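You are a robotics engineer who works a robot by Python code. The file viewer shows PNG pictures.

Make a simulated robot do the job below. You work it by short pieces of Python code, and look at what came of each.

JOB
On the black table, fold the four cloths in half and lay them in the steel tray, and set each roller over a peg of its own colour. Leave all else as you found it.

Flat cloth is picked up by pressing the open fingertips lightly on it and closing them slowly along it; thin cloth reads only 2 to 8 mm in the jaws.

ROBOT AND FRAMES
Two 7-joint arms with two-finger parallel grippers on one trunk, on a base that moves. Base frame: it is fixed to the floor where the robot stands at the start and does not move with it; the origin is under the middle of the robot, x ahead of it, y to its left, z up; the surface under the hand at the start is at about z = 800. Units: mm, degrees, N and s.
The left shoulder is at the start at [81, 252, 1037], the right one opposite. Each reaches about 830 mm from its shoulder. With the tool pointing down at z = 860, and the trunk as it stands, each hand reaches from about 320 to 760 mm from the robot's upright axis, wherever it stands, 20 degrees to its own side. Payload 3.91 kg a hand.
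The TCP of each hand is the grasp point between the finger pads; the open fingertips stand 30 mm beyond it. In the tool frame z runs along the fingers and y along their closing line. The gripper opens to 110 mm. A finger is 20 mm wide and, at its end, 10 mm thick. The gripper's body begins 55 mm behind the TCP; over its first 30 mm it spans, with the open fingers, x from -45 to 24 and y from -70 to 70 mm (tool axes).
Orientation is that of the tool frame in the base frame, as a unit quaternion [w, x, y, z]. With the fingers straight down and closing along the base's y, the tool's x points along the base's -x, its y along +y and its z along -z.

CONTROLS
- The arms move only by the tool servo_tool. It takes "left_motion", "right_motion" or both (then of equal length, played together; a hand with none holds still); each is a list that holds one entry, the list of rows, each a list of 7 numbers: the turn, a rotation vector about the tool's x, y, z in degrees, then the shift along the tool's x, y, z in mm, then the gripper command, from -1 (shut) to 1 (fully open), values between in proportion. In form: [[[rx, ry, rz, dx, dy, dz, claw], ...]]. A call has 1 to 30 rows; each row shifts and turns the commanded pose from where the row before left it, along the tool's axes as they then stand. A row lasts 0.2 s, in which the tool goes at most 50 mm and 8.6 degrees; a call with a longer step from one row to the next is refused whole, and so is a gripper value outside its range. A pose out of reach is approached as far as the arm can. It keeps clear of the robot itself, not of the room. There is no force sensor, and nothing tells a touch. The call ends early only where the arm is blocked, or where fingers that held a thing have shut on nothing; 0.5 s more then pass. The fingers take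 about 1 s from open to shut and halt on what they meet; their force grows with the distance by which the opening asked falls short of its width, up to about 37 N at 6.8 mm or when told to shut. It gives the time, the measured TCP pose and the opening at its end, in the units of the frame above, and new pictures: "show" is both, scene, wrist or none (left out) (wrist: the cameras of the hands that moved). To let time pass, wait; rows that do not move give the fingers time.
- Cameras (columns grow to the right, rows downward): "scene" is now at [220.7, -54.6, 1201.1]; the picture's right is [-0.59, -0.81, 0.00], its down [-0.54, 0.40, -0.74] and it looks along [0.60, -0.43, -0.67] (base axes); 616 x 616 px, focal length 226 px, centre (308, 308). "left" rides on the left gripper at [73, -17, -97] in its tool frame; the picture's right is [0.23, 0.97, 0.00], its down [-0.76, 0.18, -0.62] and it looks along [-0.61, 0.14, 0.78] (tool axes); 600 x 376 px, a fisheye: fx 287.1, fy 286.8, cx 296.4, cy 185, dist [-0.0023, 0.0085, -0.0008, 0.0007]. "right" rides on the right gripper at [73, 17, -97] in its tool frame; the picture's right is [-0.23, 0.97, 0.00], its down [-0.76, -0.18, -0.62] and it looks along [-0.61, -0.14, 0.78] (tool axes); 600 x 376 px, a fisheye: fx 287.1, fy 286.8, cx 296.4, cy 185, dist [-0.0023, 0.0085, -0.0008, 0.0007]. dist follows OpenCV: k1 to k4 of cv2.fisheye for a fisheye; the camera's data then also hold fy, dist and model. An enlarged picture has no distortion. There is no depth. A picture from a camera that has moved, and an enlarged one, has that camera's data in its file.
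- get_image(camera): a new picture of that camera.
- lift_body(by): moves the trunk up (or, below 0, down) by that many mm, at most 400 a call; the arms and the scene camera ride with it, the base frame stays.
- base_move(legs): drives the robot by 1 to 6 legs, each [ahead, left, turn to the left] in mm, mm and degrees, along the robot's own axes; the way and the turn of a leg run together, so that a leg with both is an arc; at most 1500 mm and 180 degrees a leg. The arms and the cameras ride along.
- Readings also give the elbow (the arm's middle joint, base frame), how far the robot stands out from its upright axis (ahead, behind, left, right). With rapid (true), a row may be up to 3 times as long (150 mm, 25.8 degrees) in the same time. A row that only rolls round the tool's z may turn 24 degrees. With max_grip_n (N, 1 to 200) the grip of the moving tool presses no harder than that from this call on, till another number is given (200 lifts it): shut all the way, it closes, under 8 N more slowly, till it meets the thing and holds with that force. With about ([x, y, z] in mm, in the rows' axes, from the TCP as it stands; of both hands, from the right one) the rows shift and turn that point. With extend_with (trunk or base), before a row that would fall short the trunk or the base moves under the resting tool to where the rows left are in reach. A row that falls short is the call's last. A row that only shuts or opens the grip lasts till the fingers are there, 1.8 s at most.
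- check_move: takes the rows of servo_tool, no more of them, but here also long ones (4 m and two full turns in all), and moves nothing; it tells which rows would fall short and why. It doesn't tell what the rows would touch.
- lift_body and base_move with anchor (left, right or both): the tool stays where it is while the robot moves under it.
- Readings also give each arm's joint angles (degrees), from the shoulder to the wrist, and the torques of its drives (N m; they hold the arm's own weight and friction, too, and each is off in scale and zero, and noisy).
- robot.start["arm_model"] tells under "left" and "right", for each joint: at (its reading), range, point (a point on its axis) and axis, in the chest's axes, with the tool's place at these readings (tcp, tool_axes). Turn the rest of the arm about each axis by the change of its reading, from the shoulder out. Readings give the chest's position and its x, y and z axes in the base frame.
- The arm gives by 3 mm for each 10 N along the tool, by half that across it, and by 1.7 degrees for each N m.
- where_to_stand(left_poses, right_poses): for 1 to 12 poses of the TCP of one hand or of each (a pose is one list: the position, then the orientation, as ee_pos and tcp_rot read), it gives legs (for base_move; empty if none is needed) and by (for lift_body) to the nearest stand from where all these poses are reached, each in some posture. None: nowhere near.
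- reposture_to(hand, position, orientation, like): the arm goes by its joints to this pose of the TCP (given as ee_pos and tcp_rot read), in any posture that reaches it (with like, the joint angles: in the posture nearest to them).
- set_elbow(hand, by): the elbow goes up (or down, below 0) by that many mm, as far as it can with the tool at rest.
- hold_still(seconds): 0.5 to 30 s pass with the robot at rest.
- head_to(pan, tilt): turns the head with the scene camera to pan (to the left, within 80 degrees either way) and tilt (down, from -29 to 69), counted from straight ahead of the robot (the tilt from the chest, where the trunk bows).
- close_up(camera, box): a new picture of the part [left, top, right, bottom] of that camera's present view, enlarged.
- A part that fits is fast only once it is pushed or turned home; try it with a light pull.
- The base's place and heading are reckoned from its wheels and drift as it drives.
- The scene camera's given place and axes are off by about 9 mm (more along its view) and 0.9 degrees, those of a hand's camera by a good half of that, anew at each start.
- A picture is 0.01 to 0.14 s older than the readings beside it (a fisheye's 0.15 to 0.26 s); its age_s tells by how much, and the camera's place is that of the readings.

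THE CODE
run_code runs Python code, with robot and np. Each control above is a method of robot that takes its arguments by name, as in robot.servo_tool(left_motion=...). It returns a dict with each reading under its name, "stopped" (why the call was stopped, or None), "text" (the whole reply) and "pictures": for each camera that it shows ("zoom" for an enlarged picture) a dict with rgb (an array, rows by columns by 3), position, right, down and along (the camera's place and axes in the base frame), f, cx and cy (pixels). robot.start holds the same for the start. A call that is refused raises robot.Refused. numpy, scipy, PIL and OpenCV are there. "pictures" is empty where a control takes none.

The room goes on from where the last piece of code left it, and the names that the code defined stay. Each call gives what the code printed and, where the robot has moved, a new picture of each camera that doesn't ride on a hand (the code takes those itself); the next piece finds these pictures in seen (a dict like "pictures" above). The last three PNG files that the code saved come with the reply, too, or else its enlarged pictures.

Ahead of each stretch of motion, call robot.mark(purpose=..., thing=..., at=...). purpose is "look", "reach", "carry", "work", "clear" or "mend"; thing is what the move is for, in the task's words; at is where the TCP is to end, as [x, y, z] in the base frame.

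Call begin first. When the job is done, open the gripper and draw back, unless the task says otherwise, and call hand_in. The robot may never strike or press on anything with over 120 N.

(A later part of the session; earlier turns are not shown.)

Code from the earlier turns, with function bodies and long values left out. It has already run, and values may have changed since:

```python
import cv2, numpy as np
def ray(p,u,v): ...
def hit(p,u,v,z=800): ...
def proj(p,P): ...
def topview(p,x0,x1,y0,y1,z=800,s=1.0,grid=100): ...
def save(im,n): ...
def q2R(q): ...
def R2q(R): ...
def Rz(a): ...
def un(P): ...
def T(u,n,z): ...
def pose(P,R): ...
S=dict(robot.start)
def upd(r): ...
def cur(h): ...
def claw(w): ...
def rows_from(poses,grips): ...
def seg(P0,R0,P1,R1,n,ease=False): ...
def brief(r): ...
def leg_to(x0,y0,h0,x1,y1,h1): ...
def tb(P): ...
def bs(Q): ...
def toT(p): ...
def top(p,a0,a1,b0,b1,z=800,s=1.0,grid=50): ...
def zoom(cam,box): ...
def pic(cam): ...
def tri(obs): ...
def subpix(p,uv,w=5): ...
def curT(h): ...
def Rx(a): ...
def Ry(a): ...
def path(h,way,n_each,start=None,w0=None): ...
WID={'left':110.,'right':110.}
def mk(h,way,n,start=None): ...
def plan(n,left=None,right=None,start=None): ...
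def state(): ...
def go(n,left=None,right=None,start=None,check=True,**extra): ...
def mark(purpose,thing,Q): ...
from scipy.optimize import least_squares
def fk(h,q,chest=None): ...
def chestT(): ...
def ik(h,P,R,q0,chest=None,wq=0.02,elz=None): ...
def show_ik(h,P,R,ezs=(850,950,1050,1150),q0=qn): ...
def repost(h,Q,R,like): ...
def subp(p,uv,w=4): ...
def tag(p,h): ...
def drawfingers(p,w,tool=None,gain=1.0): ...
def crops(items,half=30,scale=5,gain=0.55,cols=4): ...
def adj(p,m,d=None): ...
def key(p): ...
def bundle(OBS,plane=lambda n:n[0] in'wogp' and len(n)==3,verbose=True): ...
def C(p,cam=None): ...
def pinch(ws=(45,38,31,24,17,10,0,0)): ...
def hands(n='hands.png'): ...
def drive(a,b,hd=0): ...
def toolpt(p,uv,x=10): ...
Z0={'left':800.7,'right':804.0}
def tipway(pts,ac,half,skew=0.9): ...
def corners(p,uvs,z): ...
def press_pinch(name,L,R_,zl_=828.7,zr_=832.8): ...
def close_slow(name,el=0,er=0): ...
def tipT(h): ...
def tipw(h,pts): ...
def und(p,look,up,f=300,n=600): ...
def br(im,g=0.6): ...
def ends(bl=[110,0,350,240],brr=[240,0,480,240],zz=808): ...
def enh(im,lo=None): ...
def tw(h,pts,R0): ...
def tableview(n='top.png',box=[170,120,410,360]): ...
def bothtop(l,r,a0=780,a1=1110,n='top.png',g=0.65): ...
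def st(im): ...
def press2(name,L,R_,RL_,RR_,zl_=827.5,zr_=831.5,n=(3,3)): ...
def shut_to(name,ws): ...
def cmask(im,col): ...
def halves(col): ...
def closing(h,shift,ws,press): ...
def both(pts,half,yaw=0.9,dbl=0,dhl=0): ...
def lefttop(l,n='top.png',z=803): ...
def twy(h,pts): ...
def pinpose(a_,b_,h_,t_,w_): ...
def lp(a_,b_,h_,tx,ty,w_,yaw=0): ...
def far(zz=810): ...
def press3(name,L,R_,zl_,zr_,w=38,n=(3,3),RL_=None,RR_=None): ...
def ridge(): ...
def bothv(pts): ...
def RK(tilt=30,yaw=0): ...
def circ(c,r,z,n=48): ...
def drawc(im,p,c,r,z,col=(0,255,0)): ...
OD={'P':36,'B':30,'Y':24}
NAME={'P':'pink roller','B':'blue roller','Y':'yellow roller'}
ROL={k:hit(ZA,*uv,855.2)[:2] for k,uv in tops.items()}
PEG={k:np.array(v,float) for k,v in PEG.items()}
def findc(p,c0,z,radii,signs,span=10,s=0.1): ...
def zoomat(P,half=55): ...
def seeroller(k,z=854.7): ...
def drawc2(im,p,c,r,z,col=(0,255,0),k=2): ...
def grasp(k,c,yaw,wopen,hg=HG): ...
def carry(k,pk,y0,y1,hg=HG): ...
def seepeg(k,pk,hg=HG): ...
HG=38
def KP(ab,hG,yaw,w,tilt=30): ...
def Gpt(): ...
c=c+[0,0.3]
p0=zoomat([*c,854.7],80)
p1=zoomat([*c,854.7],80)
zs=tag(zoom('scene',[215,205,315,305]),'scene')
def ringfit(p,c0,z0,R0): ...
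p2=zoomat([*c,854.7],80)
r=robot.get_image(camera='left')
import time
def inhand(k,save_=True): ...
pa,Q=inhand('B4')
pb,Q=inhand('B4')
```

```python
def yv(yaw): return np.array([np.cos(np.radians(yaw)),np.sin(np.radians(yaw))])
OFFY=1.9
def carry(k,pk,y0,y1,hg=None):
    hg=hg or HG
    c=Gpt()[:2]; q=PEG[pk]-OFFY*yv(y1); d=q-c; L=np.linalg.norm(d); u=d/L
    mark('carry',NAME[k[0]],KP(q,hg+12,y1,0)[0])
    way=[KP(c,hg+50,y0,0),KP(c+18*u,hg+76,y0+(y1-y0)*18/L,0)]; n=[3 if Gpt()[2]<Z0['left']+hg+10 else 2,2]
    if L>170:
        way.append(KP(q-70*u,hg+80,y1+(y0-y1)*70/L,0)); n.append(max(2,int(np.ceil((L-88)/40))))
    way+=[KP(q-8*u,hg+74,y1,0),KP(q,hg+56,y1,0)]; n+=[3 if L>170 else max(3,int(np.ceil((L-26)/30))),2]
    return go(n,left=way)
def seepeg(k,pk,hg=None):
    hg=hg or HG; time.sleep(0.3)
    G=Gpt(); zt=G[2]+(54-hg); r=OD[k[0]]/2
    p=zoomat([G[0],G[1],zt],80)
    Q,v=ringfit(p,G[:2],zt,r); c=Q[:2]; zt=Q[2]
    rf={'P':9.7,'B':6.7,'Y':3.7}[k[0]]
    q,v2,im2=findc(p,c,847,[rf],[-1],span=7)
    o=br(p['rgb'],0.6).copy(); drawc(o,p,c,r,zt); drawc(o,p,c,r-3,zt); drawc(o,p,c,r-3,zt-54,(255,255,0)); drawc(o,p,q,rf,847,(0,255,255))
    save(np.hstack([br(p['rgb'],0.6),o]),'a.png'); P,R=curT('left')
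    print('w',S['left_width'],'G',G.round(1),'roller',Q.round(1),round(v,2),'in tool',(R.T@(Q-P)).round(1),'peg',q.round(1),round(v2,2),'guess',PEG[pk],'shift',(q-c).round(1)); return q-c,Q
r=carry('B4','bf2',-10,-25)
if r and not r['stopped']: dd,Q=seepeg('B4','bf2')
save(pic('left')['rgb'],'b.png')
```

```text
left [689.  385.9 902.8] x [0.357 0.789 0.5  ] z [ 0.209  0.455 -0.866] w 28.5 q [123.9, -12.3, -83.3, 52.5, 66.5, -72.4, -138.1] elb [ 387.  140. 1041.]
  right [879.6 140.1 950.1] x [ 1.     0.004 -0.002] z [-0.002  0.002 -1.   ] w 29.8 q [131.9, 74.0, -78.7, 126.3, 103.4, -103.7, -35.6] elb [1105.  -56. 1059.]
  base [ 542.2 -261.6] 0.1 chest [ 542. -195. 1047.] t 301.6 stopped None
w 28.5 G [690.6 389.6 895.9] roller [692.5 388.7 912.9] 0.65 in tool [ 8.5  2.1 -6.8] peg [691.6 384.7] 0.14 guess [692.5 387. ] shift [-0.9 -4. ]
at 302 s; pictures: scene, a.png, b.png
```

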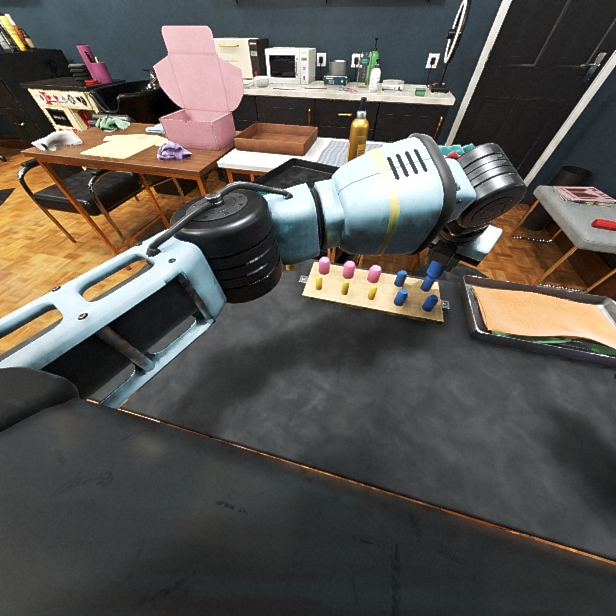

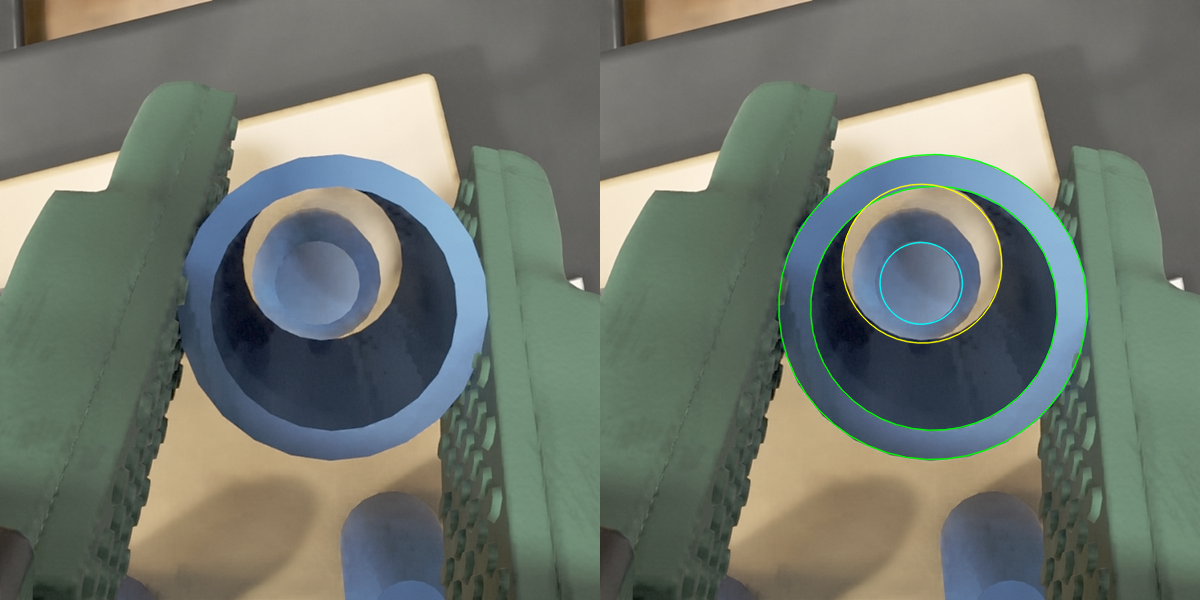

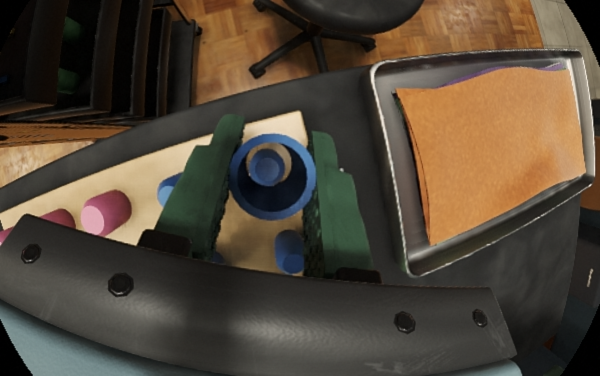

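```python
ZBOARD=813.0
def seat(k,dd,Q,yaw):
    G=Gpt(); ab=G[:2]+dd; h0=G[2]-Z0['left']; drop=Q[2]-54-ZBOARD
    r=go([2,3,1],left=[KP(ab,h0-min(8,Q[2]-54-850),yaw,0),KP(ab,h0-drop+3,yaw,0),KP(ab,h0-drop,yaw,0)])
    print('aim',ab.round(1),round(G[2]-drop,1),'G',Gpt().round(1)); return r
seat('B4',dd,Q,-25)
p,Q2=inhand('B4'); zs=tag(zoom('scene',[370,230,470,330]),'scene'); save(br(np.hstack([p['rgb'],zs['rgb'][:600,:600]]),0.7),'a.png')
```

```text
left [688.2 382.5 857. ] x [0.372 0.783 0.498] z [ 0.213  0.45  -0.867] w 28.5 q [120.5, -11.1, -87.2, 54.7, 65.3, -68.3, -136.5] elb [ 381.  141. 1019.]
  right [879.7 140.1 950.1] x [ 1.     0.004 -0.002] z [-0.002  0.002 -1.   ] w 29.8 q [132.0, 74.0, -78.7, 126.3, 103.5, -103.8, -35.6] elb [1105.  -56. 1059.]
  base [ 542.2 -261.6] 0.1 chest [ 542. -195. 1047.] t 303.3 stopped None
aim [689.7 385.6] 849.9 G [689.9 386.1 850.1]
w 28.5 ring [691.4 384.9 867.3] in tool [ 8.2  1.9 -7.2] 0.76 age 0.219
at 303 s; pictures: scene, a.png
```

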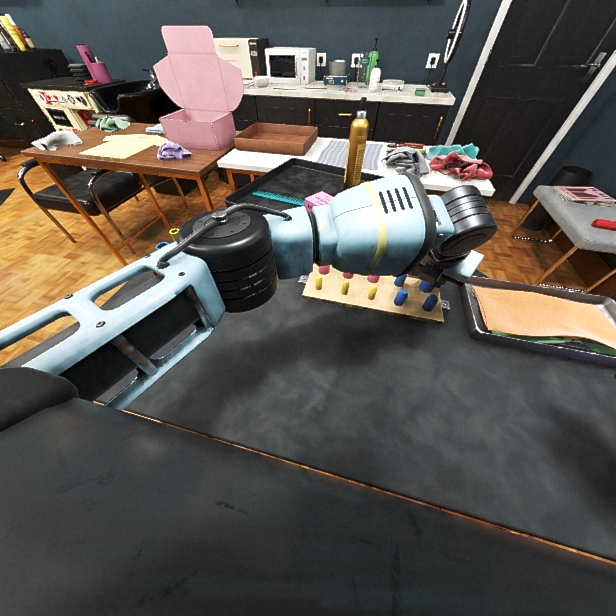

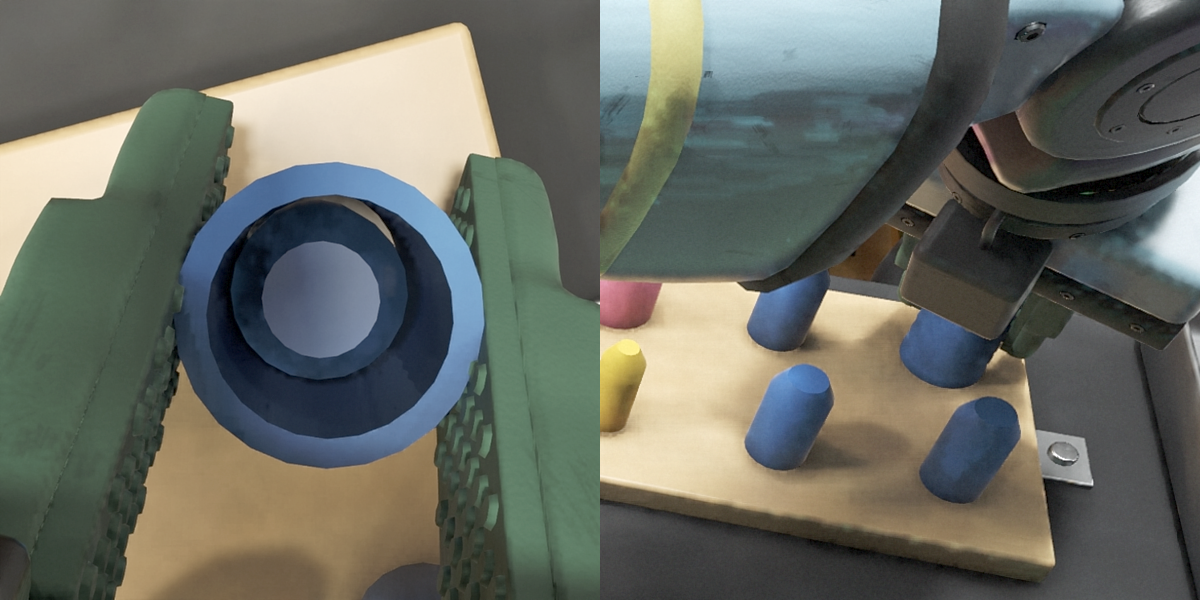

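```python
def release(k,y0,nk,y1,wnext=None):
    G=Gpt(); c=G[:2]; h0=G[2]-Z0['left']; w=OD[k[0]]+9
    mark('clear',NAME[k[0]],KP(c,h0+50,y0,0)[0])
    upd(robot.servo_tool(left_motion=[[[0,0,0,0,0,0,claw(w)]]])); WID['left']=w; print('open',S['left_width'])
    if nk is None: return
    q=ROL[nk]; d=q-c; L=np.linalg.norm(d); u=d/L; wn=wnext or OD[nk[0]]+12
    mark('reach',NAME[nk[0]],KP(q,HG,y1,0)[0])
    way=[KP(c,h0+42,y0,w),KP(c+22*u,h0+62,y0+(y1-y0)*22/L,w)]; n=[2,1]
    if L>150:
        way.append(KP(q-40*u,108,y1+(y0-y1)*40/L,wn)); n.append(max(2,int(np.ceil((L-62)/42)),int(np.ceil(abs(y1-y0)/7.5))))
        way.append(KP(q,92,y1,wn)); n.append(2)
    else:
        way.append(KP(q,92,y1,wn)); n.append(max(3,int(np.ceil(abs(y1-y0)/7.5))))
    return go(n,left=way)
def seeroller(k,z=854.7):
    time.sleep(0.3)
    c0=ROL[k]; p=zoomat([*c0,z],65); r=OD[k[0]]/2
    Q,v=ringfit(p,c0,z,r); print(k,'seen',Q.round(1),'guess',np.round(c0,1),'score',round(v,2),'G',Gpt().round(1))
    o=br(p['rgb'],0.7).copy(); drawc(o,p,Q,r,Q[2]); drawc(o,p,Q,r-3,Q[2])
    f=pic('left')['rgb']; save(np.hstack([o,np.vstack([f,np.zeros((224,600,3),np.uint8)])]),'a.png'); return Q
release('B4',-25,'Y3',0); Q=seeroller('Y3')
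```

```text
open 39.4
  left [364.3 378.5 899.1] x [-0.003  0.863  0.505] z [ 0.001  0.505 -0.863] w 36.5 q [122.8, 36.5, -84.0, 97.0, 63.6, -80.3, -118.8] elb [ 114.  103. 1034.]
  right [879.8 140.2 950. ] x [ 1.     0.004 -0.002] z [-0.002  0.002 -1.   ] w 29.8 q [132.0, 74.0, -78.6, 126.3, 103.5, -103.8, -35.6] elb [1105.  -56. 1059.]
  base [ 542.2 -261.6] 0.1 chest [ 542. -195. 1047.] t 306.7 stopped None
Y3 seen [360.8 383.2 853.6] guess [364.  383.7] score 1.2 G [364.3 382.5 892.2]
at 307 s; pictures: scene, a.png
```

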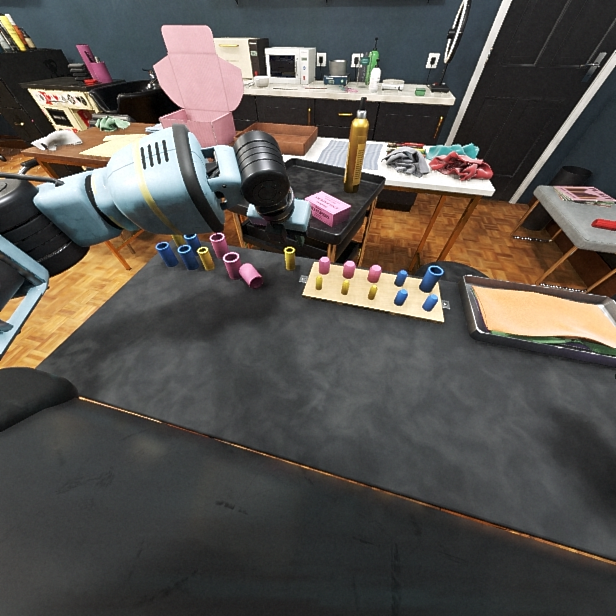

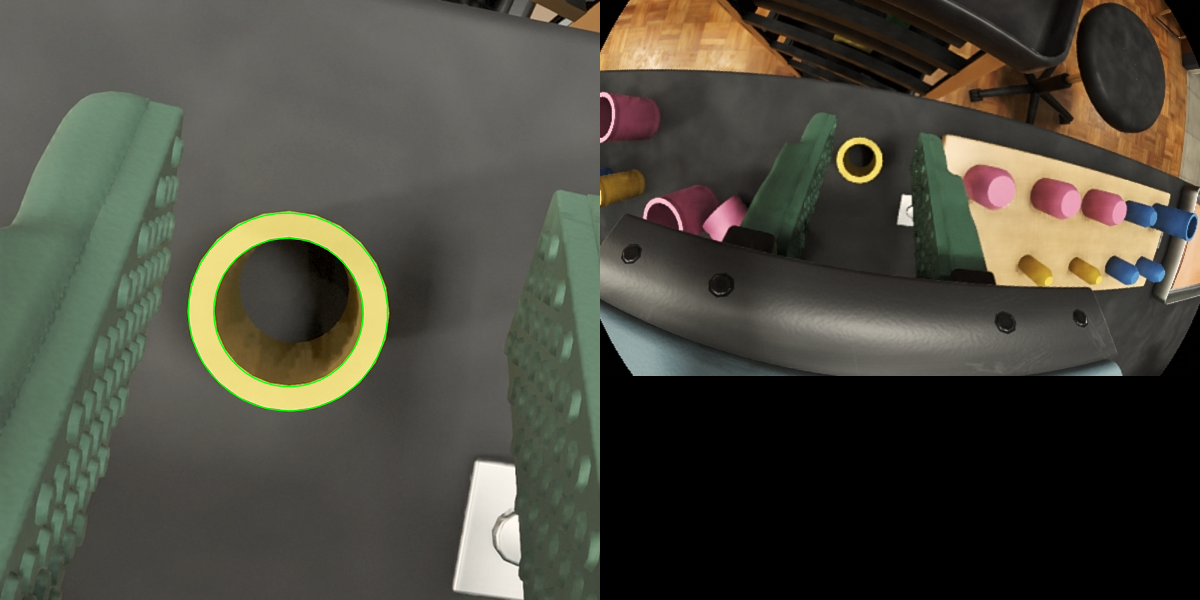

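```python
def grasp(k,Q,yaw,hg=None,wopen=None):
    hg=hg or HG; c=Q[:2]-OFFY*yv(yaw); wopen=wopen or WID['left']
    mark('reach',NAME[k[0]],KP(c,hg,yaw,0)[0])
    if go([2,2,1],left=[KP(c,78,yaw,wopen),KP(c,hg+5,yaw,wopen),KP(c,hg,yaw,wopen)]) is None: return False
    upd(robot.servo_tool(left_motion=[[[0,0,0,0,0,0,-1]]],max_grip_n=15)); WID['left']=0
    time.sleep(0.15)
    G=Gpt(); p=zoomat([G[0],G[1],G[2]+54-hg],80); Q2,v=ringfit(p,G[:2],G[2]+54-hg,OD[k[0]]/2); P,R=curT('left'); it=R.T@(Q2-P)
    print('grip',S['left_width'],S['stopped'],'G',G.round(1),'ring',Q2.round(1),'in tool',it.round(1))
    ok=OD[k[0]]-3.5<S['left_width']<OD[k[0]]+0.5 and abs(it[1]-OFFY)<1.5 and np.linalg.norm(Q2[:2]-Q[:2])<3.5
    if not ok: save(p['rgb'],'a.png')
    return ok
def fetch(k,Q,pk,y0,y1,hg=None,wopen=None):
    global dd,QQ
    dd=None
    if grasp(k,Q,y0,hg,wopen):
        r=carry(k,pk,y0,y1,hg)
        if r and not r['stopped']: dd,QQ=seepeg(k,pk,hg)
for k_ in PEG: PEG[k_]=PEG[k_]+np.array([-0.5,-1.2])
fetch('Y3',Q,'y3',0,-15)
```

```text
left [358.  379.5 845.7] x [-0.003  0.868  0.497] z [-0.     0.497 -0.868] w 36.5 q [118.6, 37.2, -87.2, 96.6, 59.8, -75.3, -117.6] elb [ 111.  101. 1012.]
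  right [879.6 140.2 950. ] x [ 1.     0.004 -0.002] z [-0.002  0.002 -1.   ] w 29.8 q [132.0, 74.0, -78.7, 126.3, 103.4, -103.8, -35.6] elb [1105.  -56. 1059.]
  base [ 542.2 -261.6] 0.1 chest [ 542. -195. 1047.] t 308.1 stopped None
grip 23.0 None G [358.1 383.4 838.7] ring [360.1 382.3 854.6] in tool [ 6.9  2.  -6.4]
  left [570.  317.5 901.5] x [0.23  0.833 0.503] z [ 0.126  0.487 -0.864] w 23.0 q [125.0, 12.1, -86.1, 94.2, 63.6, -82.3, -112.7] elb [ 247.  151. 1043.]
  right [879.7 140.1 950.2] x [ 1.     0.004 -0.002] z [-0.002  0.002 -1.   ] w 29.8 q [132.2, 74.0, -78.5, 126.2, 103.6, -104.0, -35.6] elb [1105.  -56. 1058.]
  base [ 542.2 -261.6] 0.1 chest [ 542. -195. 1046.] t 312.5 stopped None
w 23.0 G [571.  321.4 894.6] roller [572.7 319.9 911.1] 1.01 in tool [ 7.4  2.  -6.8] peg [573.8 321.4] 0.12 guess [572.5 322.3] shift [1.1 1.5]
at 312 s; pictures: scene, a.png
```

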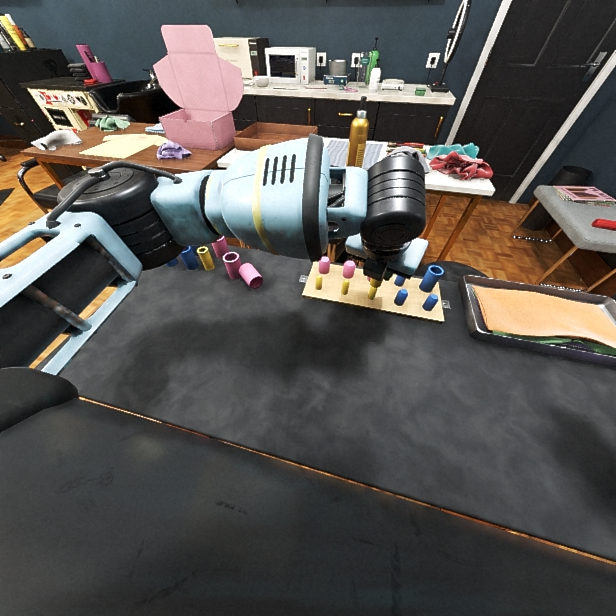

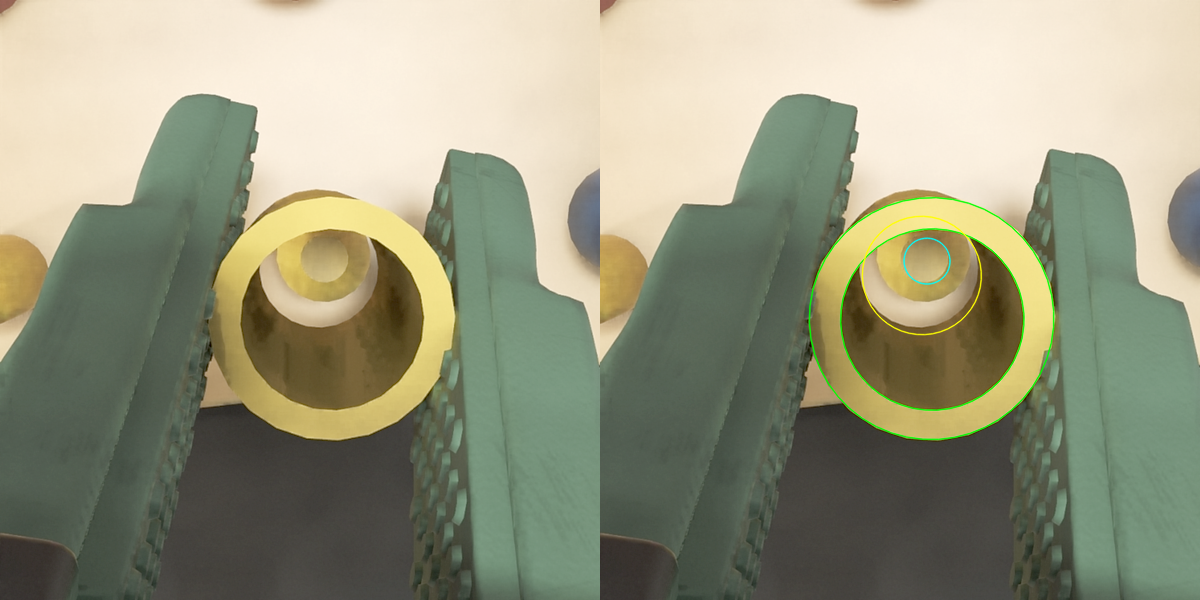

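```python
def put(k,dd,Q,yaw,nk,ynext,wnext=None):
    r=seat(k,dd,Q,yaw)
    if r is None or r['stopped']: return None
    time.sleep(0.15); G=Gpt(); zt=G[2]+(Q[2]-QG); p=zoomat([G[0],G[1],zt],80); Q2,v=ringfit(p,G[:2],zt,OD[k[0]]/2)
    print('seated ring',Q2.round(1),round(v,2)); save(br(p['rgb'],0.7),'b.png')
    if abs(Q2[2]-(ZBOARD+54))>3.5: print('NOT SEATED'); return None
    release(k,yaw,nk,ynext,wnext)
    if nk: return seeroller(nk)
QG=Gpt()[2]
ROL['P2']=np.array([240.0,320.4])
Q=put('Y3',np.array([1.1,0.9]),QQ,-15,'P2',58,46)
```

```text
left [570.7 318.6 857.2] x [0.225 0.836 0.5  ] z [ 0.135  0.481 -0.866] w 23.0 q [120.7, 12.3, -88.5, 94.0, 59.4, -79.0, -111.4] elb [ 246.  151. 1018.]
  right [879.6 140.1 950.1] x [ 1.     0.004 -0.003] z [-0.003  0.004 -1.   ] w 29.8 q [132.1, 74.0, -78.6, 126.2, 103.6, -103.9, -35.6] elb [1105.  -56. 1058.]
  base [ 542.2 -261.6] 0.1 chest [ 542. -195. 1046.] t 314.0 stopped None
aim [572.1 322.3] 850.5 G [571.8 322.5 850.3]
seated ring [573.4 321.3 866.7] 1.0
open 33.0
  left [243.6 317.5 899.7] x [-0.735  0.455  0.503] z [-0.428  0.264 -0.865] w 44.8 q [128.8, 43.6, -92.1, 102.0, 66.2, -103.4, -67.3] elb [  80.   79. 1059.]
  right [879.9 140.2 949.8] x [ 1.     0.004 -0.002] z [-0.002  0.002 -1.   ] w 29.8 q [131.8, 74.1, -78.8, 126.3, 103.3, -103.7, -35.7] elb [1105.  -56. 1059.]
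  base [ 542.2 -261.6] 0.1 chest [ 542. -195. 1048.] t 318.1 stopped None
P2 seen [235.8 321.  852.4] guess [240.  320.4] score 1.13 G [240.2 319.6 892.8]
at 318 s; pictures: scene, b.png, a.png
```

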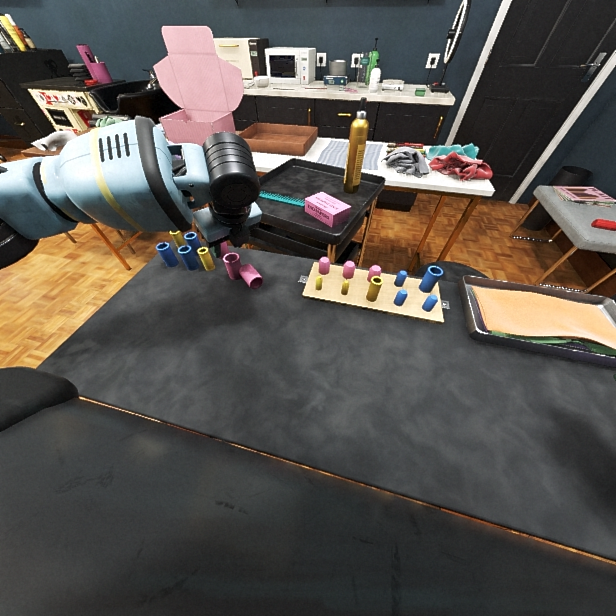

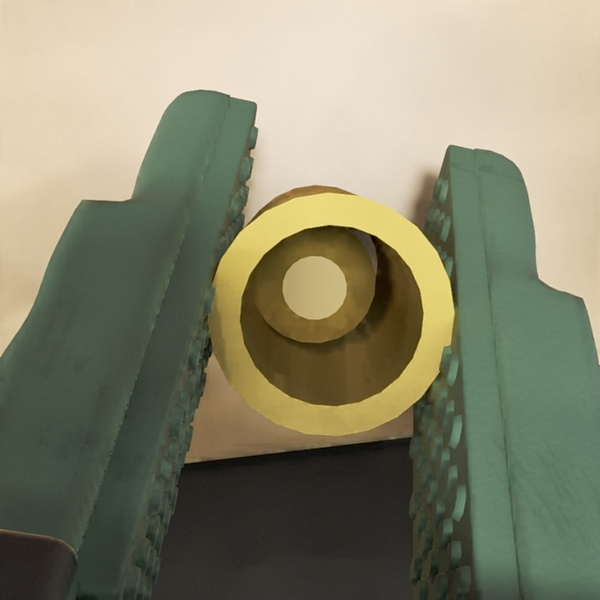

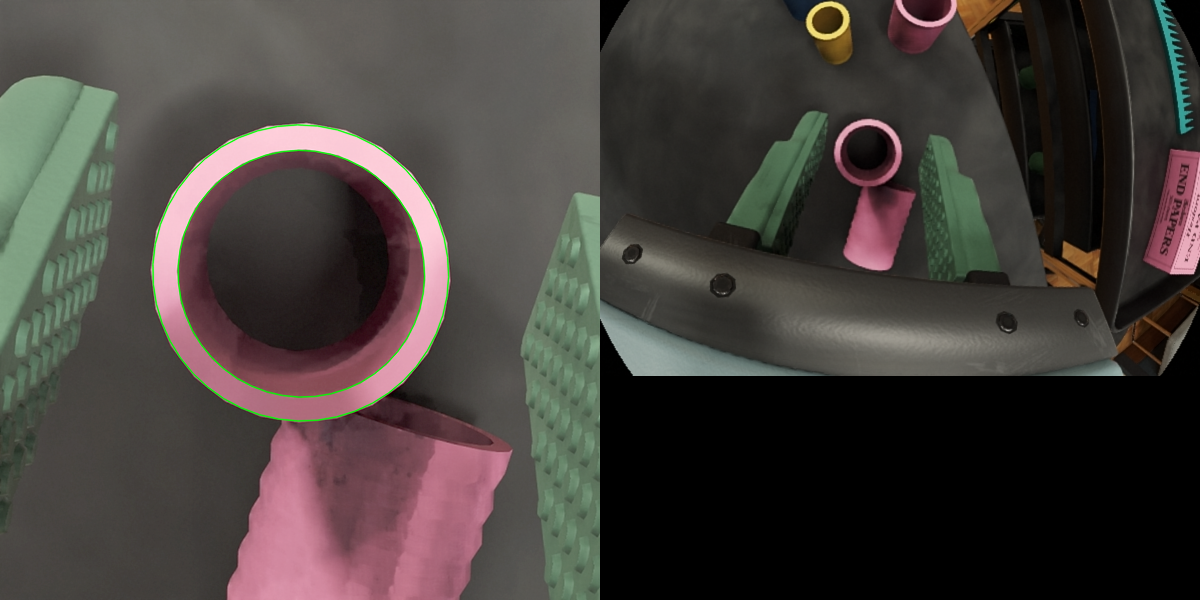

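```python
def carry(k,pk,y0,y1,hg=None):
    hg=hg or HG
    c=Gpt()[:2]; q=PEG[pk]-OFFY*yv(y1); d=q-c; L=np.linalg.norm(d); u=d/L
    mark('carry',NAME[k[0]],KP(q,hg+12,y1,0)[0])
    ya=y0+(y1-y0)*0.1; yb=y1+(y0-y1)*0.25; yc=y1+(y0-y1)*0.03
    way=[KP(c,hg+50,y0,0),KP(c+18*u,hg+76,ya,0),KP(q-70*u,HG+80,yb,0),KP(q-8*u,HG+74,yc,0),KP(q,HG+56,y1,0)]
    n=[3,2,max(2,int(np.ceil((L-88)/40)),int(np.ceil(abs(yb-ya)/7.5))),3,2]
    return go(n,left=way)
fetch('P2',Q,'p3',58,0,hg=HG-2.3)
```

```text
left [237.9 317.2 843.7] x [-0.734  0.457  0.503] z [-0.428  0.264 -0.864] w 44.8 q [123.1, 44.3, -94.1, 102.2, 61.4, -98.8, -65.5] elb [  78.   77. 1032.]
  right [879.7 140.1 950.1] x [ 1.     0.004 -0.002] z [-0.002  0.002 -1.   ] w 29.8 q [131.9, 74.1, -78.8, 126.3, 103.3, -103.7, -35.7] elb [1105.  -56. 1059.]
  base [ 542.2 -261.6] 0.1 chest [ 542. -195. 1048.] t 319.4 stopped None
grip 33.9 None G [235.2 319.5 837.4] ring [237.3 318.8 854.7] in tool [ 6.9  0.6 -8.1]
  left [568.5 380.1 899.5] x [0.001 0.866 0.5  ] z [-0.004  0.5   -0.866] w 33.9 q [127.1, 4.7, -89.6, 75.4, 64.5, -81.8, -107.9] elb [ 291.  153. 1055.]
  right [879.6 140.2 950. ] x [ 1.     0.004 -0.002] z [-0.002  0.002 -1.   ] w 29.8 q [132.1, 74.0, -78.6, 126.2, 103.5, -103.9, -35.6] elb [1105.  -56. 1058.]
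  base [ 542.2 -261.6] 0.1 chest [ 542. -195. 1046.] t 324.4 stopped None
w 33.9 G [568.4 384.1 892.6] roller [570.3 382.8 909.9] 0.77 in tool [ 7.5  1.8 -7.7] peg [571.8 383.4] 0.19 guess [570.5 382.8] shift [1.5 0.6]
at 324 s; pictures: scene, a.png
```

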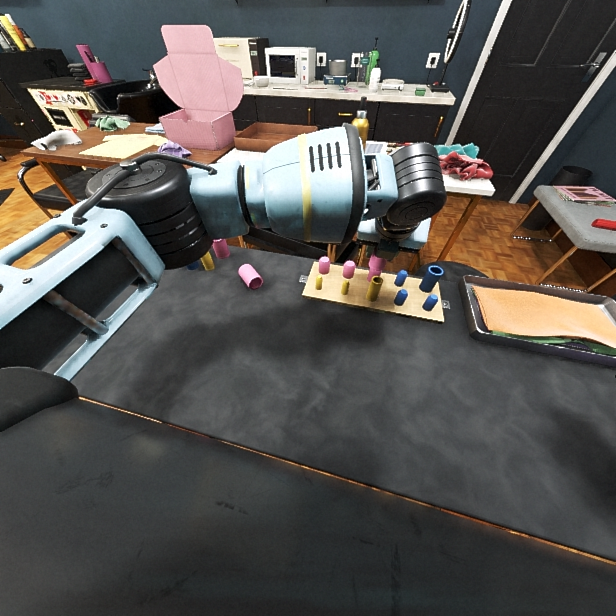

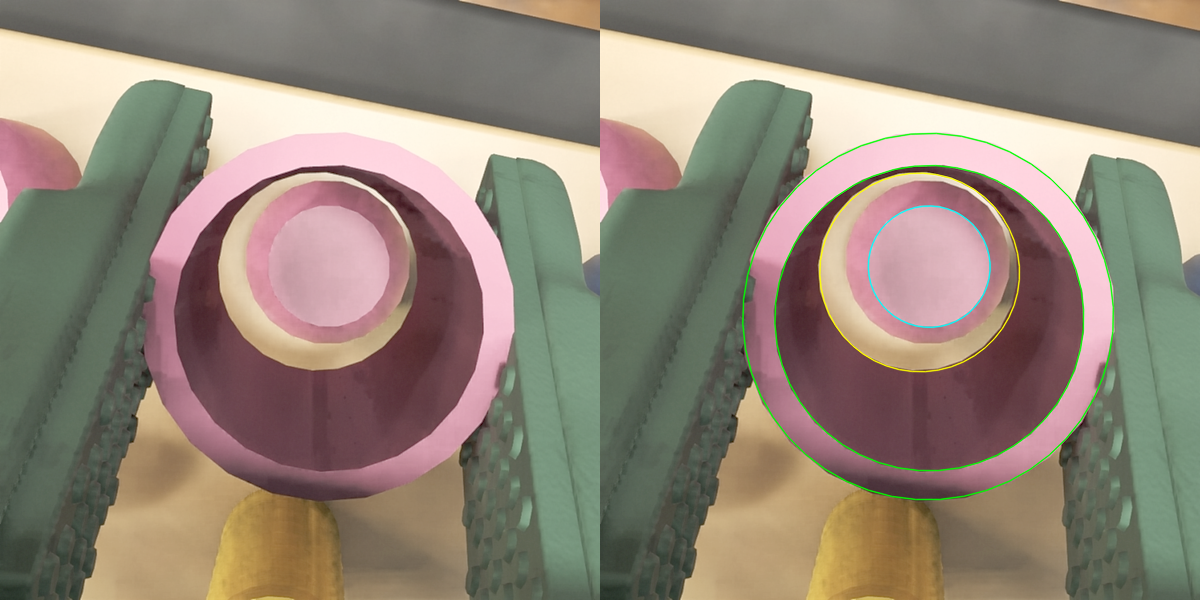

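```python
zA3=tag(zoom('scene',[195,220,305,330]),'scene'); save(top(C(zA3),200,380,230,390,z=820,s=0.3,grid=20),'top.png')
q=np.array(S['left_joint angles'])
for nm,(ab,h,yaw,tl) in {'hover':((300,301),70,49.5,45),'pick':((298,303),26,49.5,45),'up':((310,305),120,55,25),'mid':((370,330),130,70,-10),'hov':((450,380),105,88,-45),'seat':((450,380),58,88,-45)}.items():
    P,R,_=KP(ab,h,yaw,0,tl); q,e,el=ik('left',P,R,q); print(nm,q.round(),round(e,1),el.round())
# where is the box on the back of the wrist? two head-camera pictures would be needed; use the present one with the tool pose
zs=tag(zoom('scene',[330,150,470,290]),'scene'); ZS=C(zs); P,R=curT('left'); im=br(zs['rgb'],0.5).copy()
def drawbox(im,p,P,R,x,y,z,col):
    V=np.array([[i,j,k] for i in x for j in y for k in z]); uv=proj(p,P+V@R.T)
    for i in range(8):
        for j in range(i):
            if (V[i]!=V[j]).sum()==1: cv2.line(im,tuple(np.round(uv[i]).astype(int)),tuple(np.round(uv[j]).astype(int)),col,1,cv2.LINE_AA)
drawbox(im,ZS,P,R,(-79,-45),(-22,22),(-72,-125),(0,255,0)); drawbox(im,ZS,P,R,(-45,24),(-70,70),(-55,-85),(255,255,0)); save(im,'a.png')
```

```text
hover [ 124.   36.  -95.  112.   51. -111.  -60.] 0.0 [ 117.  106. 1035.]
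pick [ 120.   36.  -98.  111.   46. -107.  -58.] 0.0 [ 119.  106. 1014.]
up [ 127.   36.  -82.  102.   71. -110.  -65.] 0.0 [ 115.  104. 1053.]
mid [ 121.   30.  -69.   79.   93. -104.  -60.] 0.0 [ 144.  121. 1031.]
hov [108.  25. -57.  68. 103. -82. -55.] 0.0 [168. 123. 966.]
seat [104.  26. -58.  67. 102. -79. -58.] 0.0 [167. 117. 943.]
at 324 s; pictures: top.png, a.png
```

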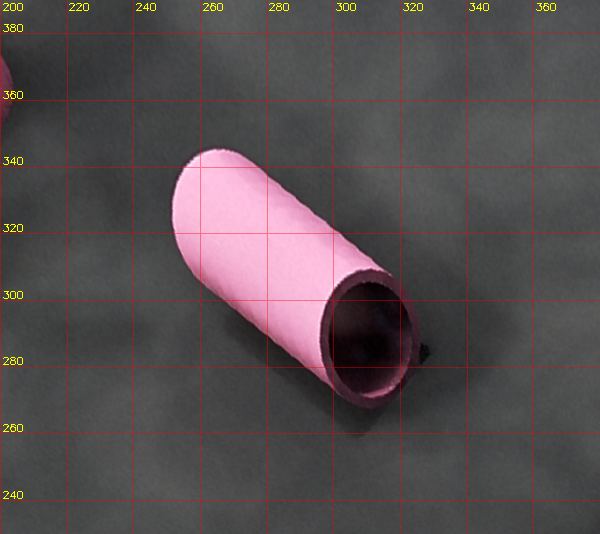

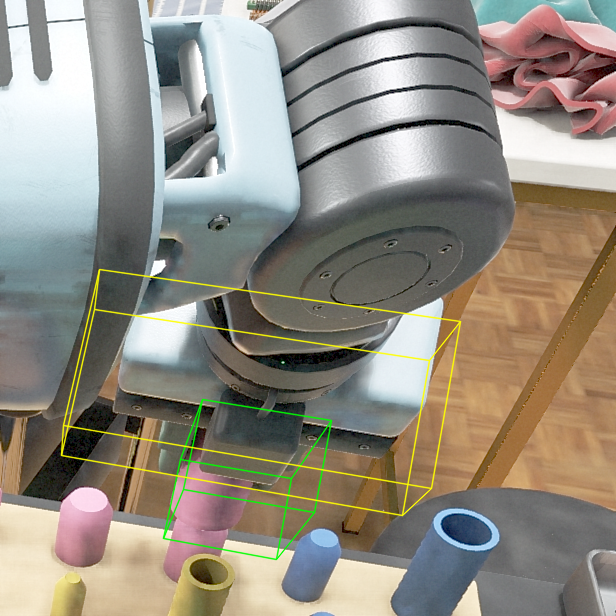

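```python
QG=Gpt()[2]
put('P2',dd,QQ,0,None,0)
G=Gpt(); c=G[:2]; h0=G[2]-Z0['left']
mark('mend','pink roller',KP((300,298),24,50,0,55)[0])
go([2,1,6,3],left=[KP(c,h0+42,0,45),KP(c+[-20,-6],h0+62,5,45,32),KP((335,300),105,42,48,50),KP((304,296),72,50,48,55)])
time.sleep(0.3); pl=zoomat([290,306,819],110); 
save(np.hstack([br(pl['rgb'],0.8),top(pl,230,350,245,365,z=817,s=0.2,grid=10)]),'a.png'); print(pl['position'].round(1),Gpt().round(1))
```

```text
left [569.6 380.5 856.7] x [-0.005  0.865  0.501] z [ 0.002  0.501 -0.865] w 33.9 q [124.6, 4.7, -93.0, 75.7, 62.5, -77.8, -105.5] elb [ 290.  155. 1035.]
  right [879.7 140.1 950.1] x [ 1.     0.004 -0.002] z [-0.002  0.002 -1.   ] w 29.8 q [132.4, 74.0, -78.3, 126.2, 103.9, -104.2, -35.5] elb [1104.  -55. 1056.]
  base [ 542.2 -261.6] 0.1 chest [ 542. -194. 1044.] t 326.0 stopped None
aim [569.9 384.7] 849.7 G [569.6 384.5 849.8]
seated ring [571.3 383.2 867.6] 0.77
open 45.1
  left [308.8 291.9 879.4] x [-0.44   0.373  0.817] z [-0.626  0.525 -0.577] w 48.0 q [140.4, 28.1, -117.8, 114.0, 56.1, -104.9, -46.3] elb [ 154.  116. 1109.]
  right [879.8 140.3 949.7] x [ 1.     0.004 -0.002] z [-0.002  0.002 -1.   ] w 29.8 q [132.0, 74.0, -78.6, 126.2, 103.5, -103.8, -35.6] elb [1105.  -56. 1059.]
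  base [ 542.2 -261.6] 0.2 chest [ 542. -195. 1046.] t 329.4 stopped None
[330.4 267.6 982.6] [303.7 296.1 874.8]
at 329 s; pictures: scene, b.png, a.png
```

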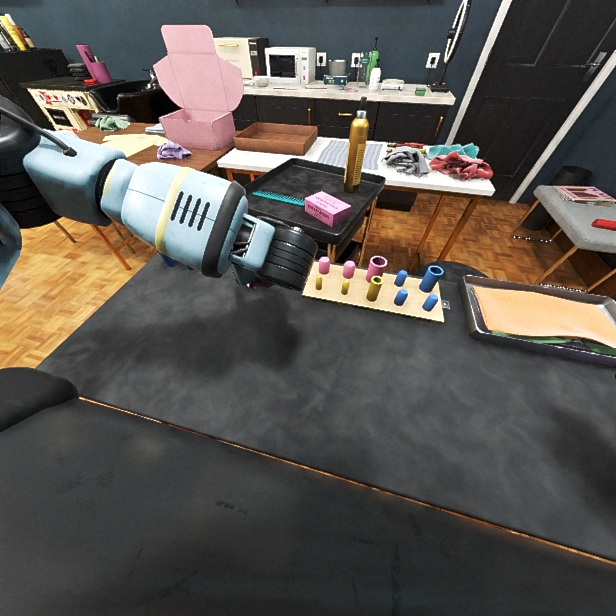

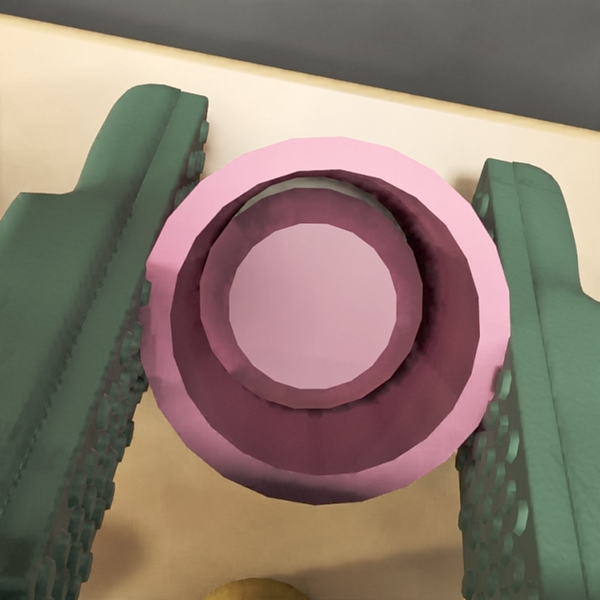

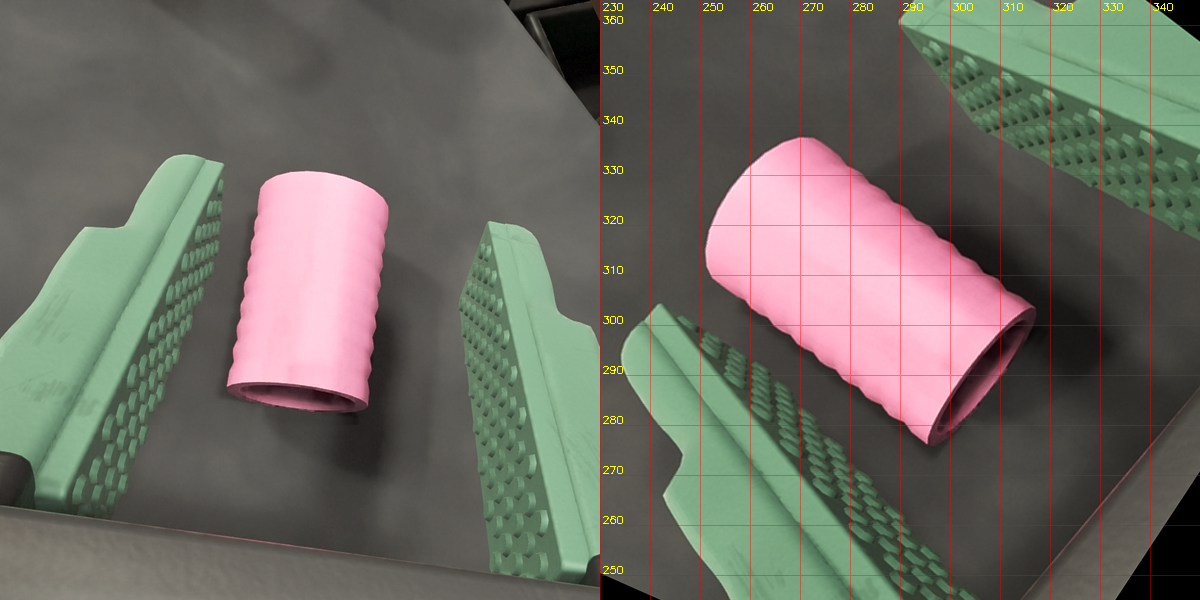

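```python
pl2=zoomat([290,306,819],110); print(pl2['f'],pl2['position'].round(1),pl2.get('age_s'),pl['f'],pl['cx'],pl['cy'],pl2['rgb'].shape)
def cylpts(c,hd,r=18,L=54,n=40):
    u=np.array([np.cos(np.radians(hd)),np.sin(np.radians(hd)),0]); nn=np.array([-u[1],u[0],0]); t=np.linspace(0,2*np.pi,n)
    ring=r*(np.outer(np.cos(t),nn)+np.outer(np.sin(t),[0,0,1])); return [np.array(c)+s*L/2*u+ring for s in(-1,1)]
def pinkmask(p):
    im=p['rgb'].astype(int); return ((im[...,0]-im[...,1])>22).astype(np.uint8)
m=pinkmask(pl2); n_,lab,st,_=cv2.connectedComponentsWithStats(m); m=(lab==1+st[1:,4].argmax()).astype(np.uint8)
cn=max(cv2.findContours(m,cv2.RETR_EXTERNAL,cv2.CHAIN_APPROX_NONE)[0],key=len)[:,0].astype(float); hull=cv2.convexHull(cn.astype(np.float32))[:,0]
ang=np.linspace(0,2*np.pi,72,endpoint=False); DD=np.stack([np.cos(ang),np.sin(ang)],1); sup=(hull@DD.T).max(0)+0.5
def res(x,p=pl2):
    uv=proj(p,np.vstack(cylpts(x[:3],x[3],r=18,L=x[4]))); return (uv@DD.T).max(0)-sup
s_=least_squares(res,[285,306,817,141,54]); print(s_.x.round(1),np.abs(s_.fun).max().round(1))
im=br(pl2['rgb'],0.8).copy()
for rg in cylpts(s_.x[:3],s_.x[3],L=s_.x[4]): cv2.polylines(im,[np.round(proj(pl2,rg)*16).astype(np.int32)],False,(0,255,0),1,cv2.LINE_AA,4)
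save(np.hstack([im,top(pl2,230,350,245,365,z=817,s=0.2,grid=10)]),'a.png')
```

```text
674.3 [330.4 267.6 982.6] 0.215 674.3 399.1 339.5 (600, 600, 3)
[284.  307.  812.7 142.3  54.3] 1.5
at 329 s; pictures: a.png
```

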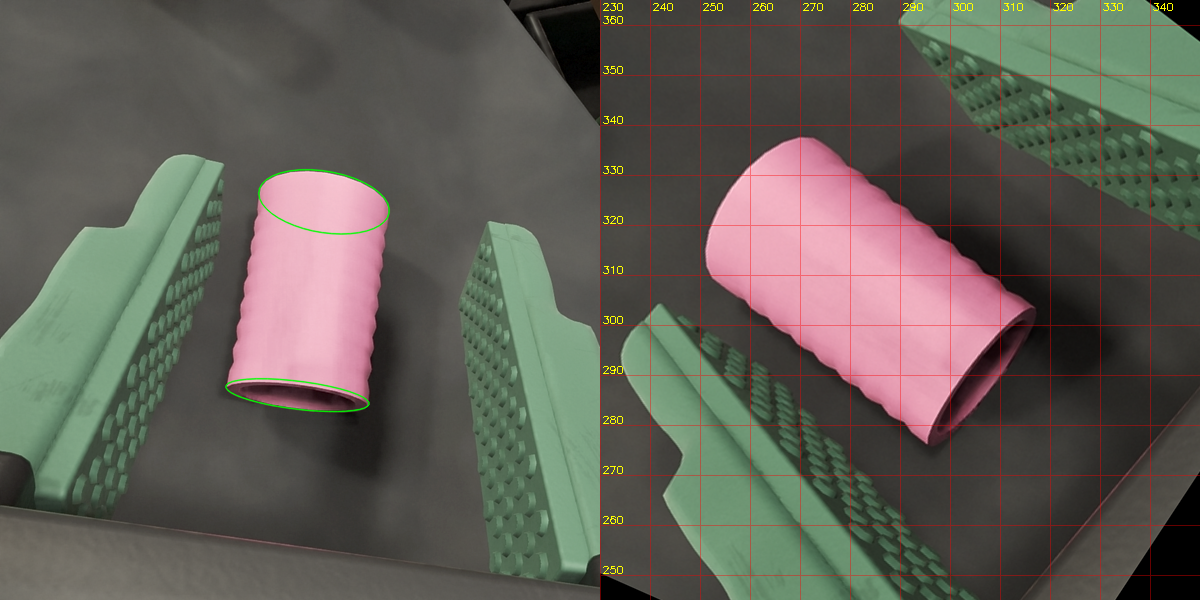

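```python
g=np.array([294.6,296.3]); hz=822.5-Z0['left']
go([2,2,1],left=[KP(g+[1,-1],55,52.3,48,55),KP(g,hz+5,52.3,48,55),KP(g,hz-1,52.3,48,55)])
print(Gpt().round(1)); time.sleep(0.3); p0=zoomat([290,302,817],100); save(br(p0['rgb'],0.8),'a.png')
```

```text
left [299.9 291.4 825.5] x [-0.45   0.35   0.822] z [-0.651  0.502 -0.57 ] w 48.0 q [134.0, 27.1, -120.7, 111.1, 51.6, -104.0, -41.6] elb [ 159.  125. 1075.]
  right [879.9 139.9 949.9] x [ 1.     0.004 -0.002] z [-0.002  0.002 -1.   ] w 29.8 q [132.0, 74.0, -78.6, 126.2, 103.5, -103.8, -35.6] elb [1105.  -56. 1059.]
  base [ 542.2 -261.6] 0.1 chest [ 542. -195. 1046.] t 330.7 stopped None
[294.7 295.4 820.9]
at 331 s; pictures: scene, a.png
```

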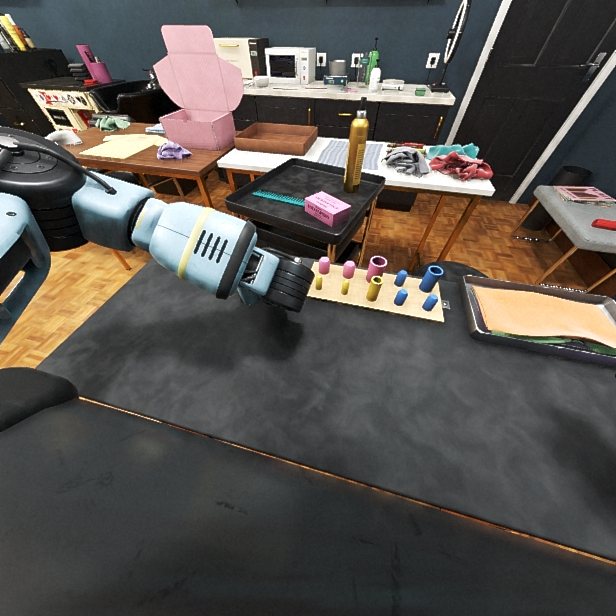

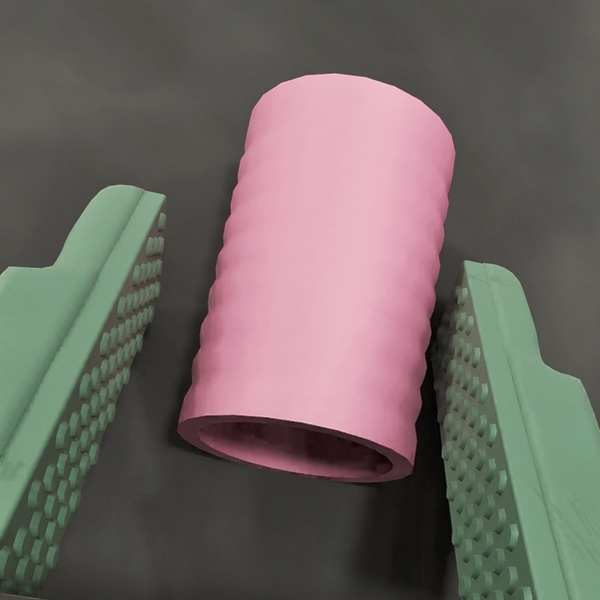

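```python
def fitcyl(p,x0,mask=None):
    m=pinkmask(p) if mask is None else mask; n_,lab,st,_=cv2.connectedComponentsWithStats(m); m=(lab==1+st[1:,4].argmax()).astype(np.uint8)
    cn=max(cv2.findContours(m,cv2.RETR_EXTERNAL,cv2.CHAIN_APPROX_NONE)[0],key=len)[:,0].astype(float); hull=cv2.convexHull(cn.astype(np.float32))[:,0]
    sup=(hull@DD.T).max(0)+0.5
    s_=least_squares(lambda x:(proj(p,np.vstack(cylpts(x[:3],x[3],r=18,L=x[4])))@DD.T).max(0)-sup,x0); print(s_.x.round(1),np.abs(s_.fun).max().round(1)); return s_.x
x=fitcyl(p0,[285,306,817,141,54]); P,R=curT('left'); print('centre in tool',(R.T@(x[:3]-P)).round(1))
```

```text
[285.9 307.1 814.9 141.2  55.2] 1.3
centre in tool [ 3.1  3.9 23. ]
at 331 s; pictures: none, as the robot has not moved
```

```python
upd(robot.servo_tool(left_motion=[[[0,0,0,0,0,0,-1]]],max_grip_n=15)); WID['left']=0; print(S['left_width'])
time.sleep(0.3); p1=zoomat([290,302,817],100); x=fitcyl(p1,[285,306,817,141,54]); P,R=curT('left'); print('centre in tool',(R.T@(x[:3]-P)).round(1))
if 32<S['left_width']<36.5:
    G=Gpt(); go([3],left=[KP(G[:2],G[2]-Z0['left']+20,52.3,0,55)])
    time.sleep(0.3); G=Gpt(); p2=zoomat(G+[-5,6,-4],100); x2=fitcyl(p2,x+[0,0,20,0,0]); P,R=curT('left'); print('centre in tool',(R.T@(x2[:3]-P)).round(1))
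    save(br(np.hstack([p1['rgb'],p2['rgb']]),0.8),'a.png')
```

```text
35.5
[282.8 305.6 818.1 142.5  51.5] 15.5
centre in tool [ 6.4  0.8 22.5]
  left [299.9 291.9 845.8] x [-0.453  0.355  0.818] z [-0.649  0.497 -0.576] w 35.5 q [136.1, 28.1, -119.1, 112.0, 53.5, -104.7, -43.6] elb [ 154.  121. 1086.]
  right [879.9 139.9 949.9] x [ 1.     0.004 -0.002] z [-0.002  0.002 -1.   ] w 29.8 q [132.0, 74.0, -78.6, 126.2, 103.5, -103.8, -35.6] elb [1105.  -56. 1059.]
  base [ 542.2 -261.6] 0.1 chest [ 542. -195. 1047.] t 332.8 stopped None
[282.5 305.7 834.7 141.8  57.1] 6.5
centre in tool [ 3.7  0.4 24.6]
at 333 s; pictures: scene, a.png
```

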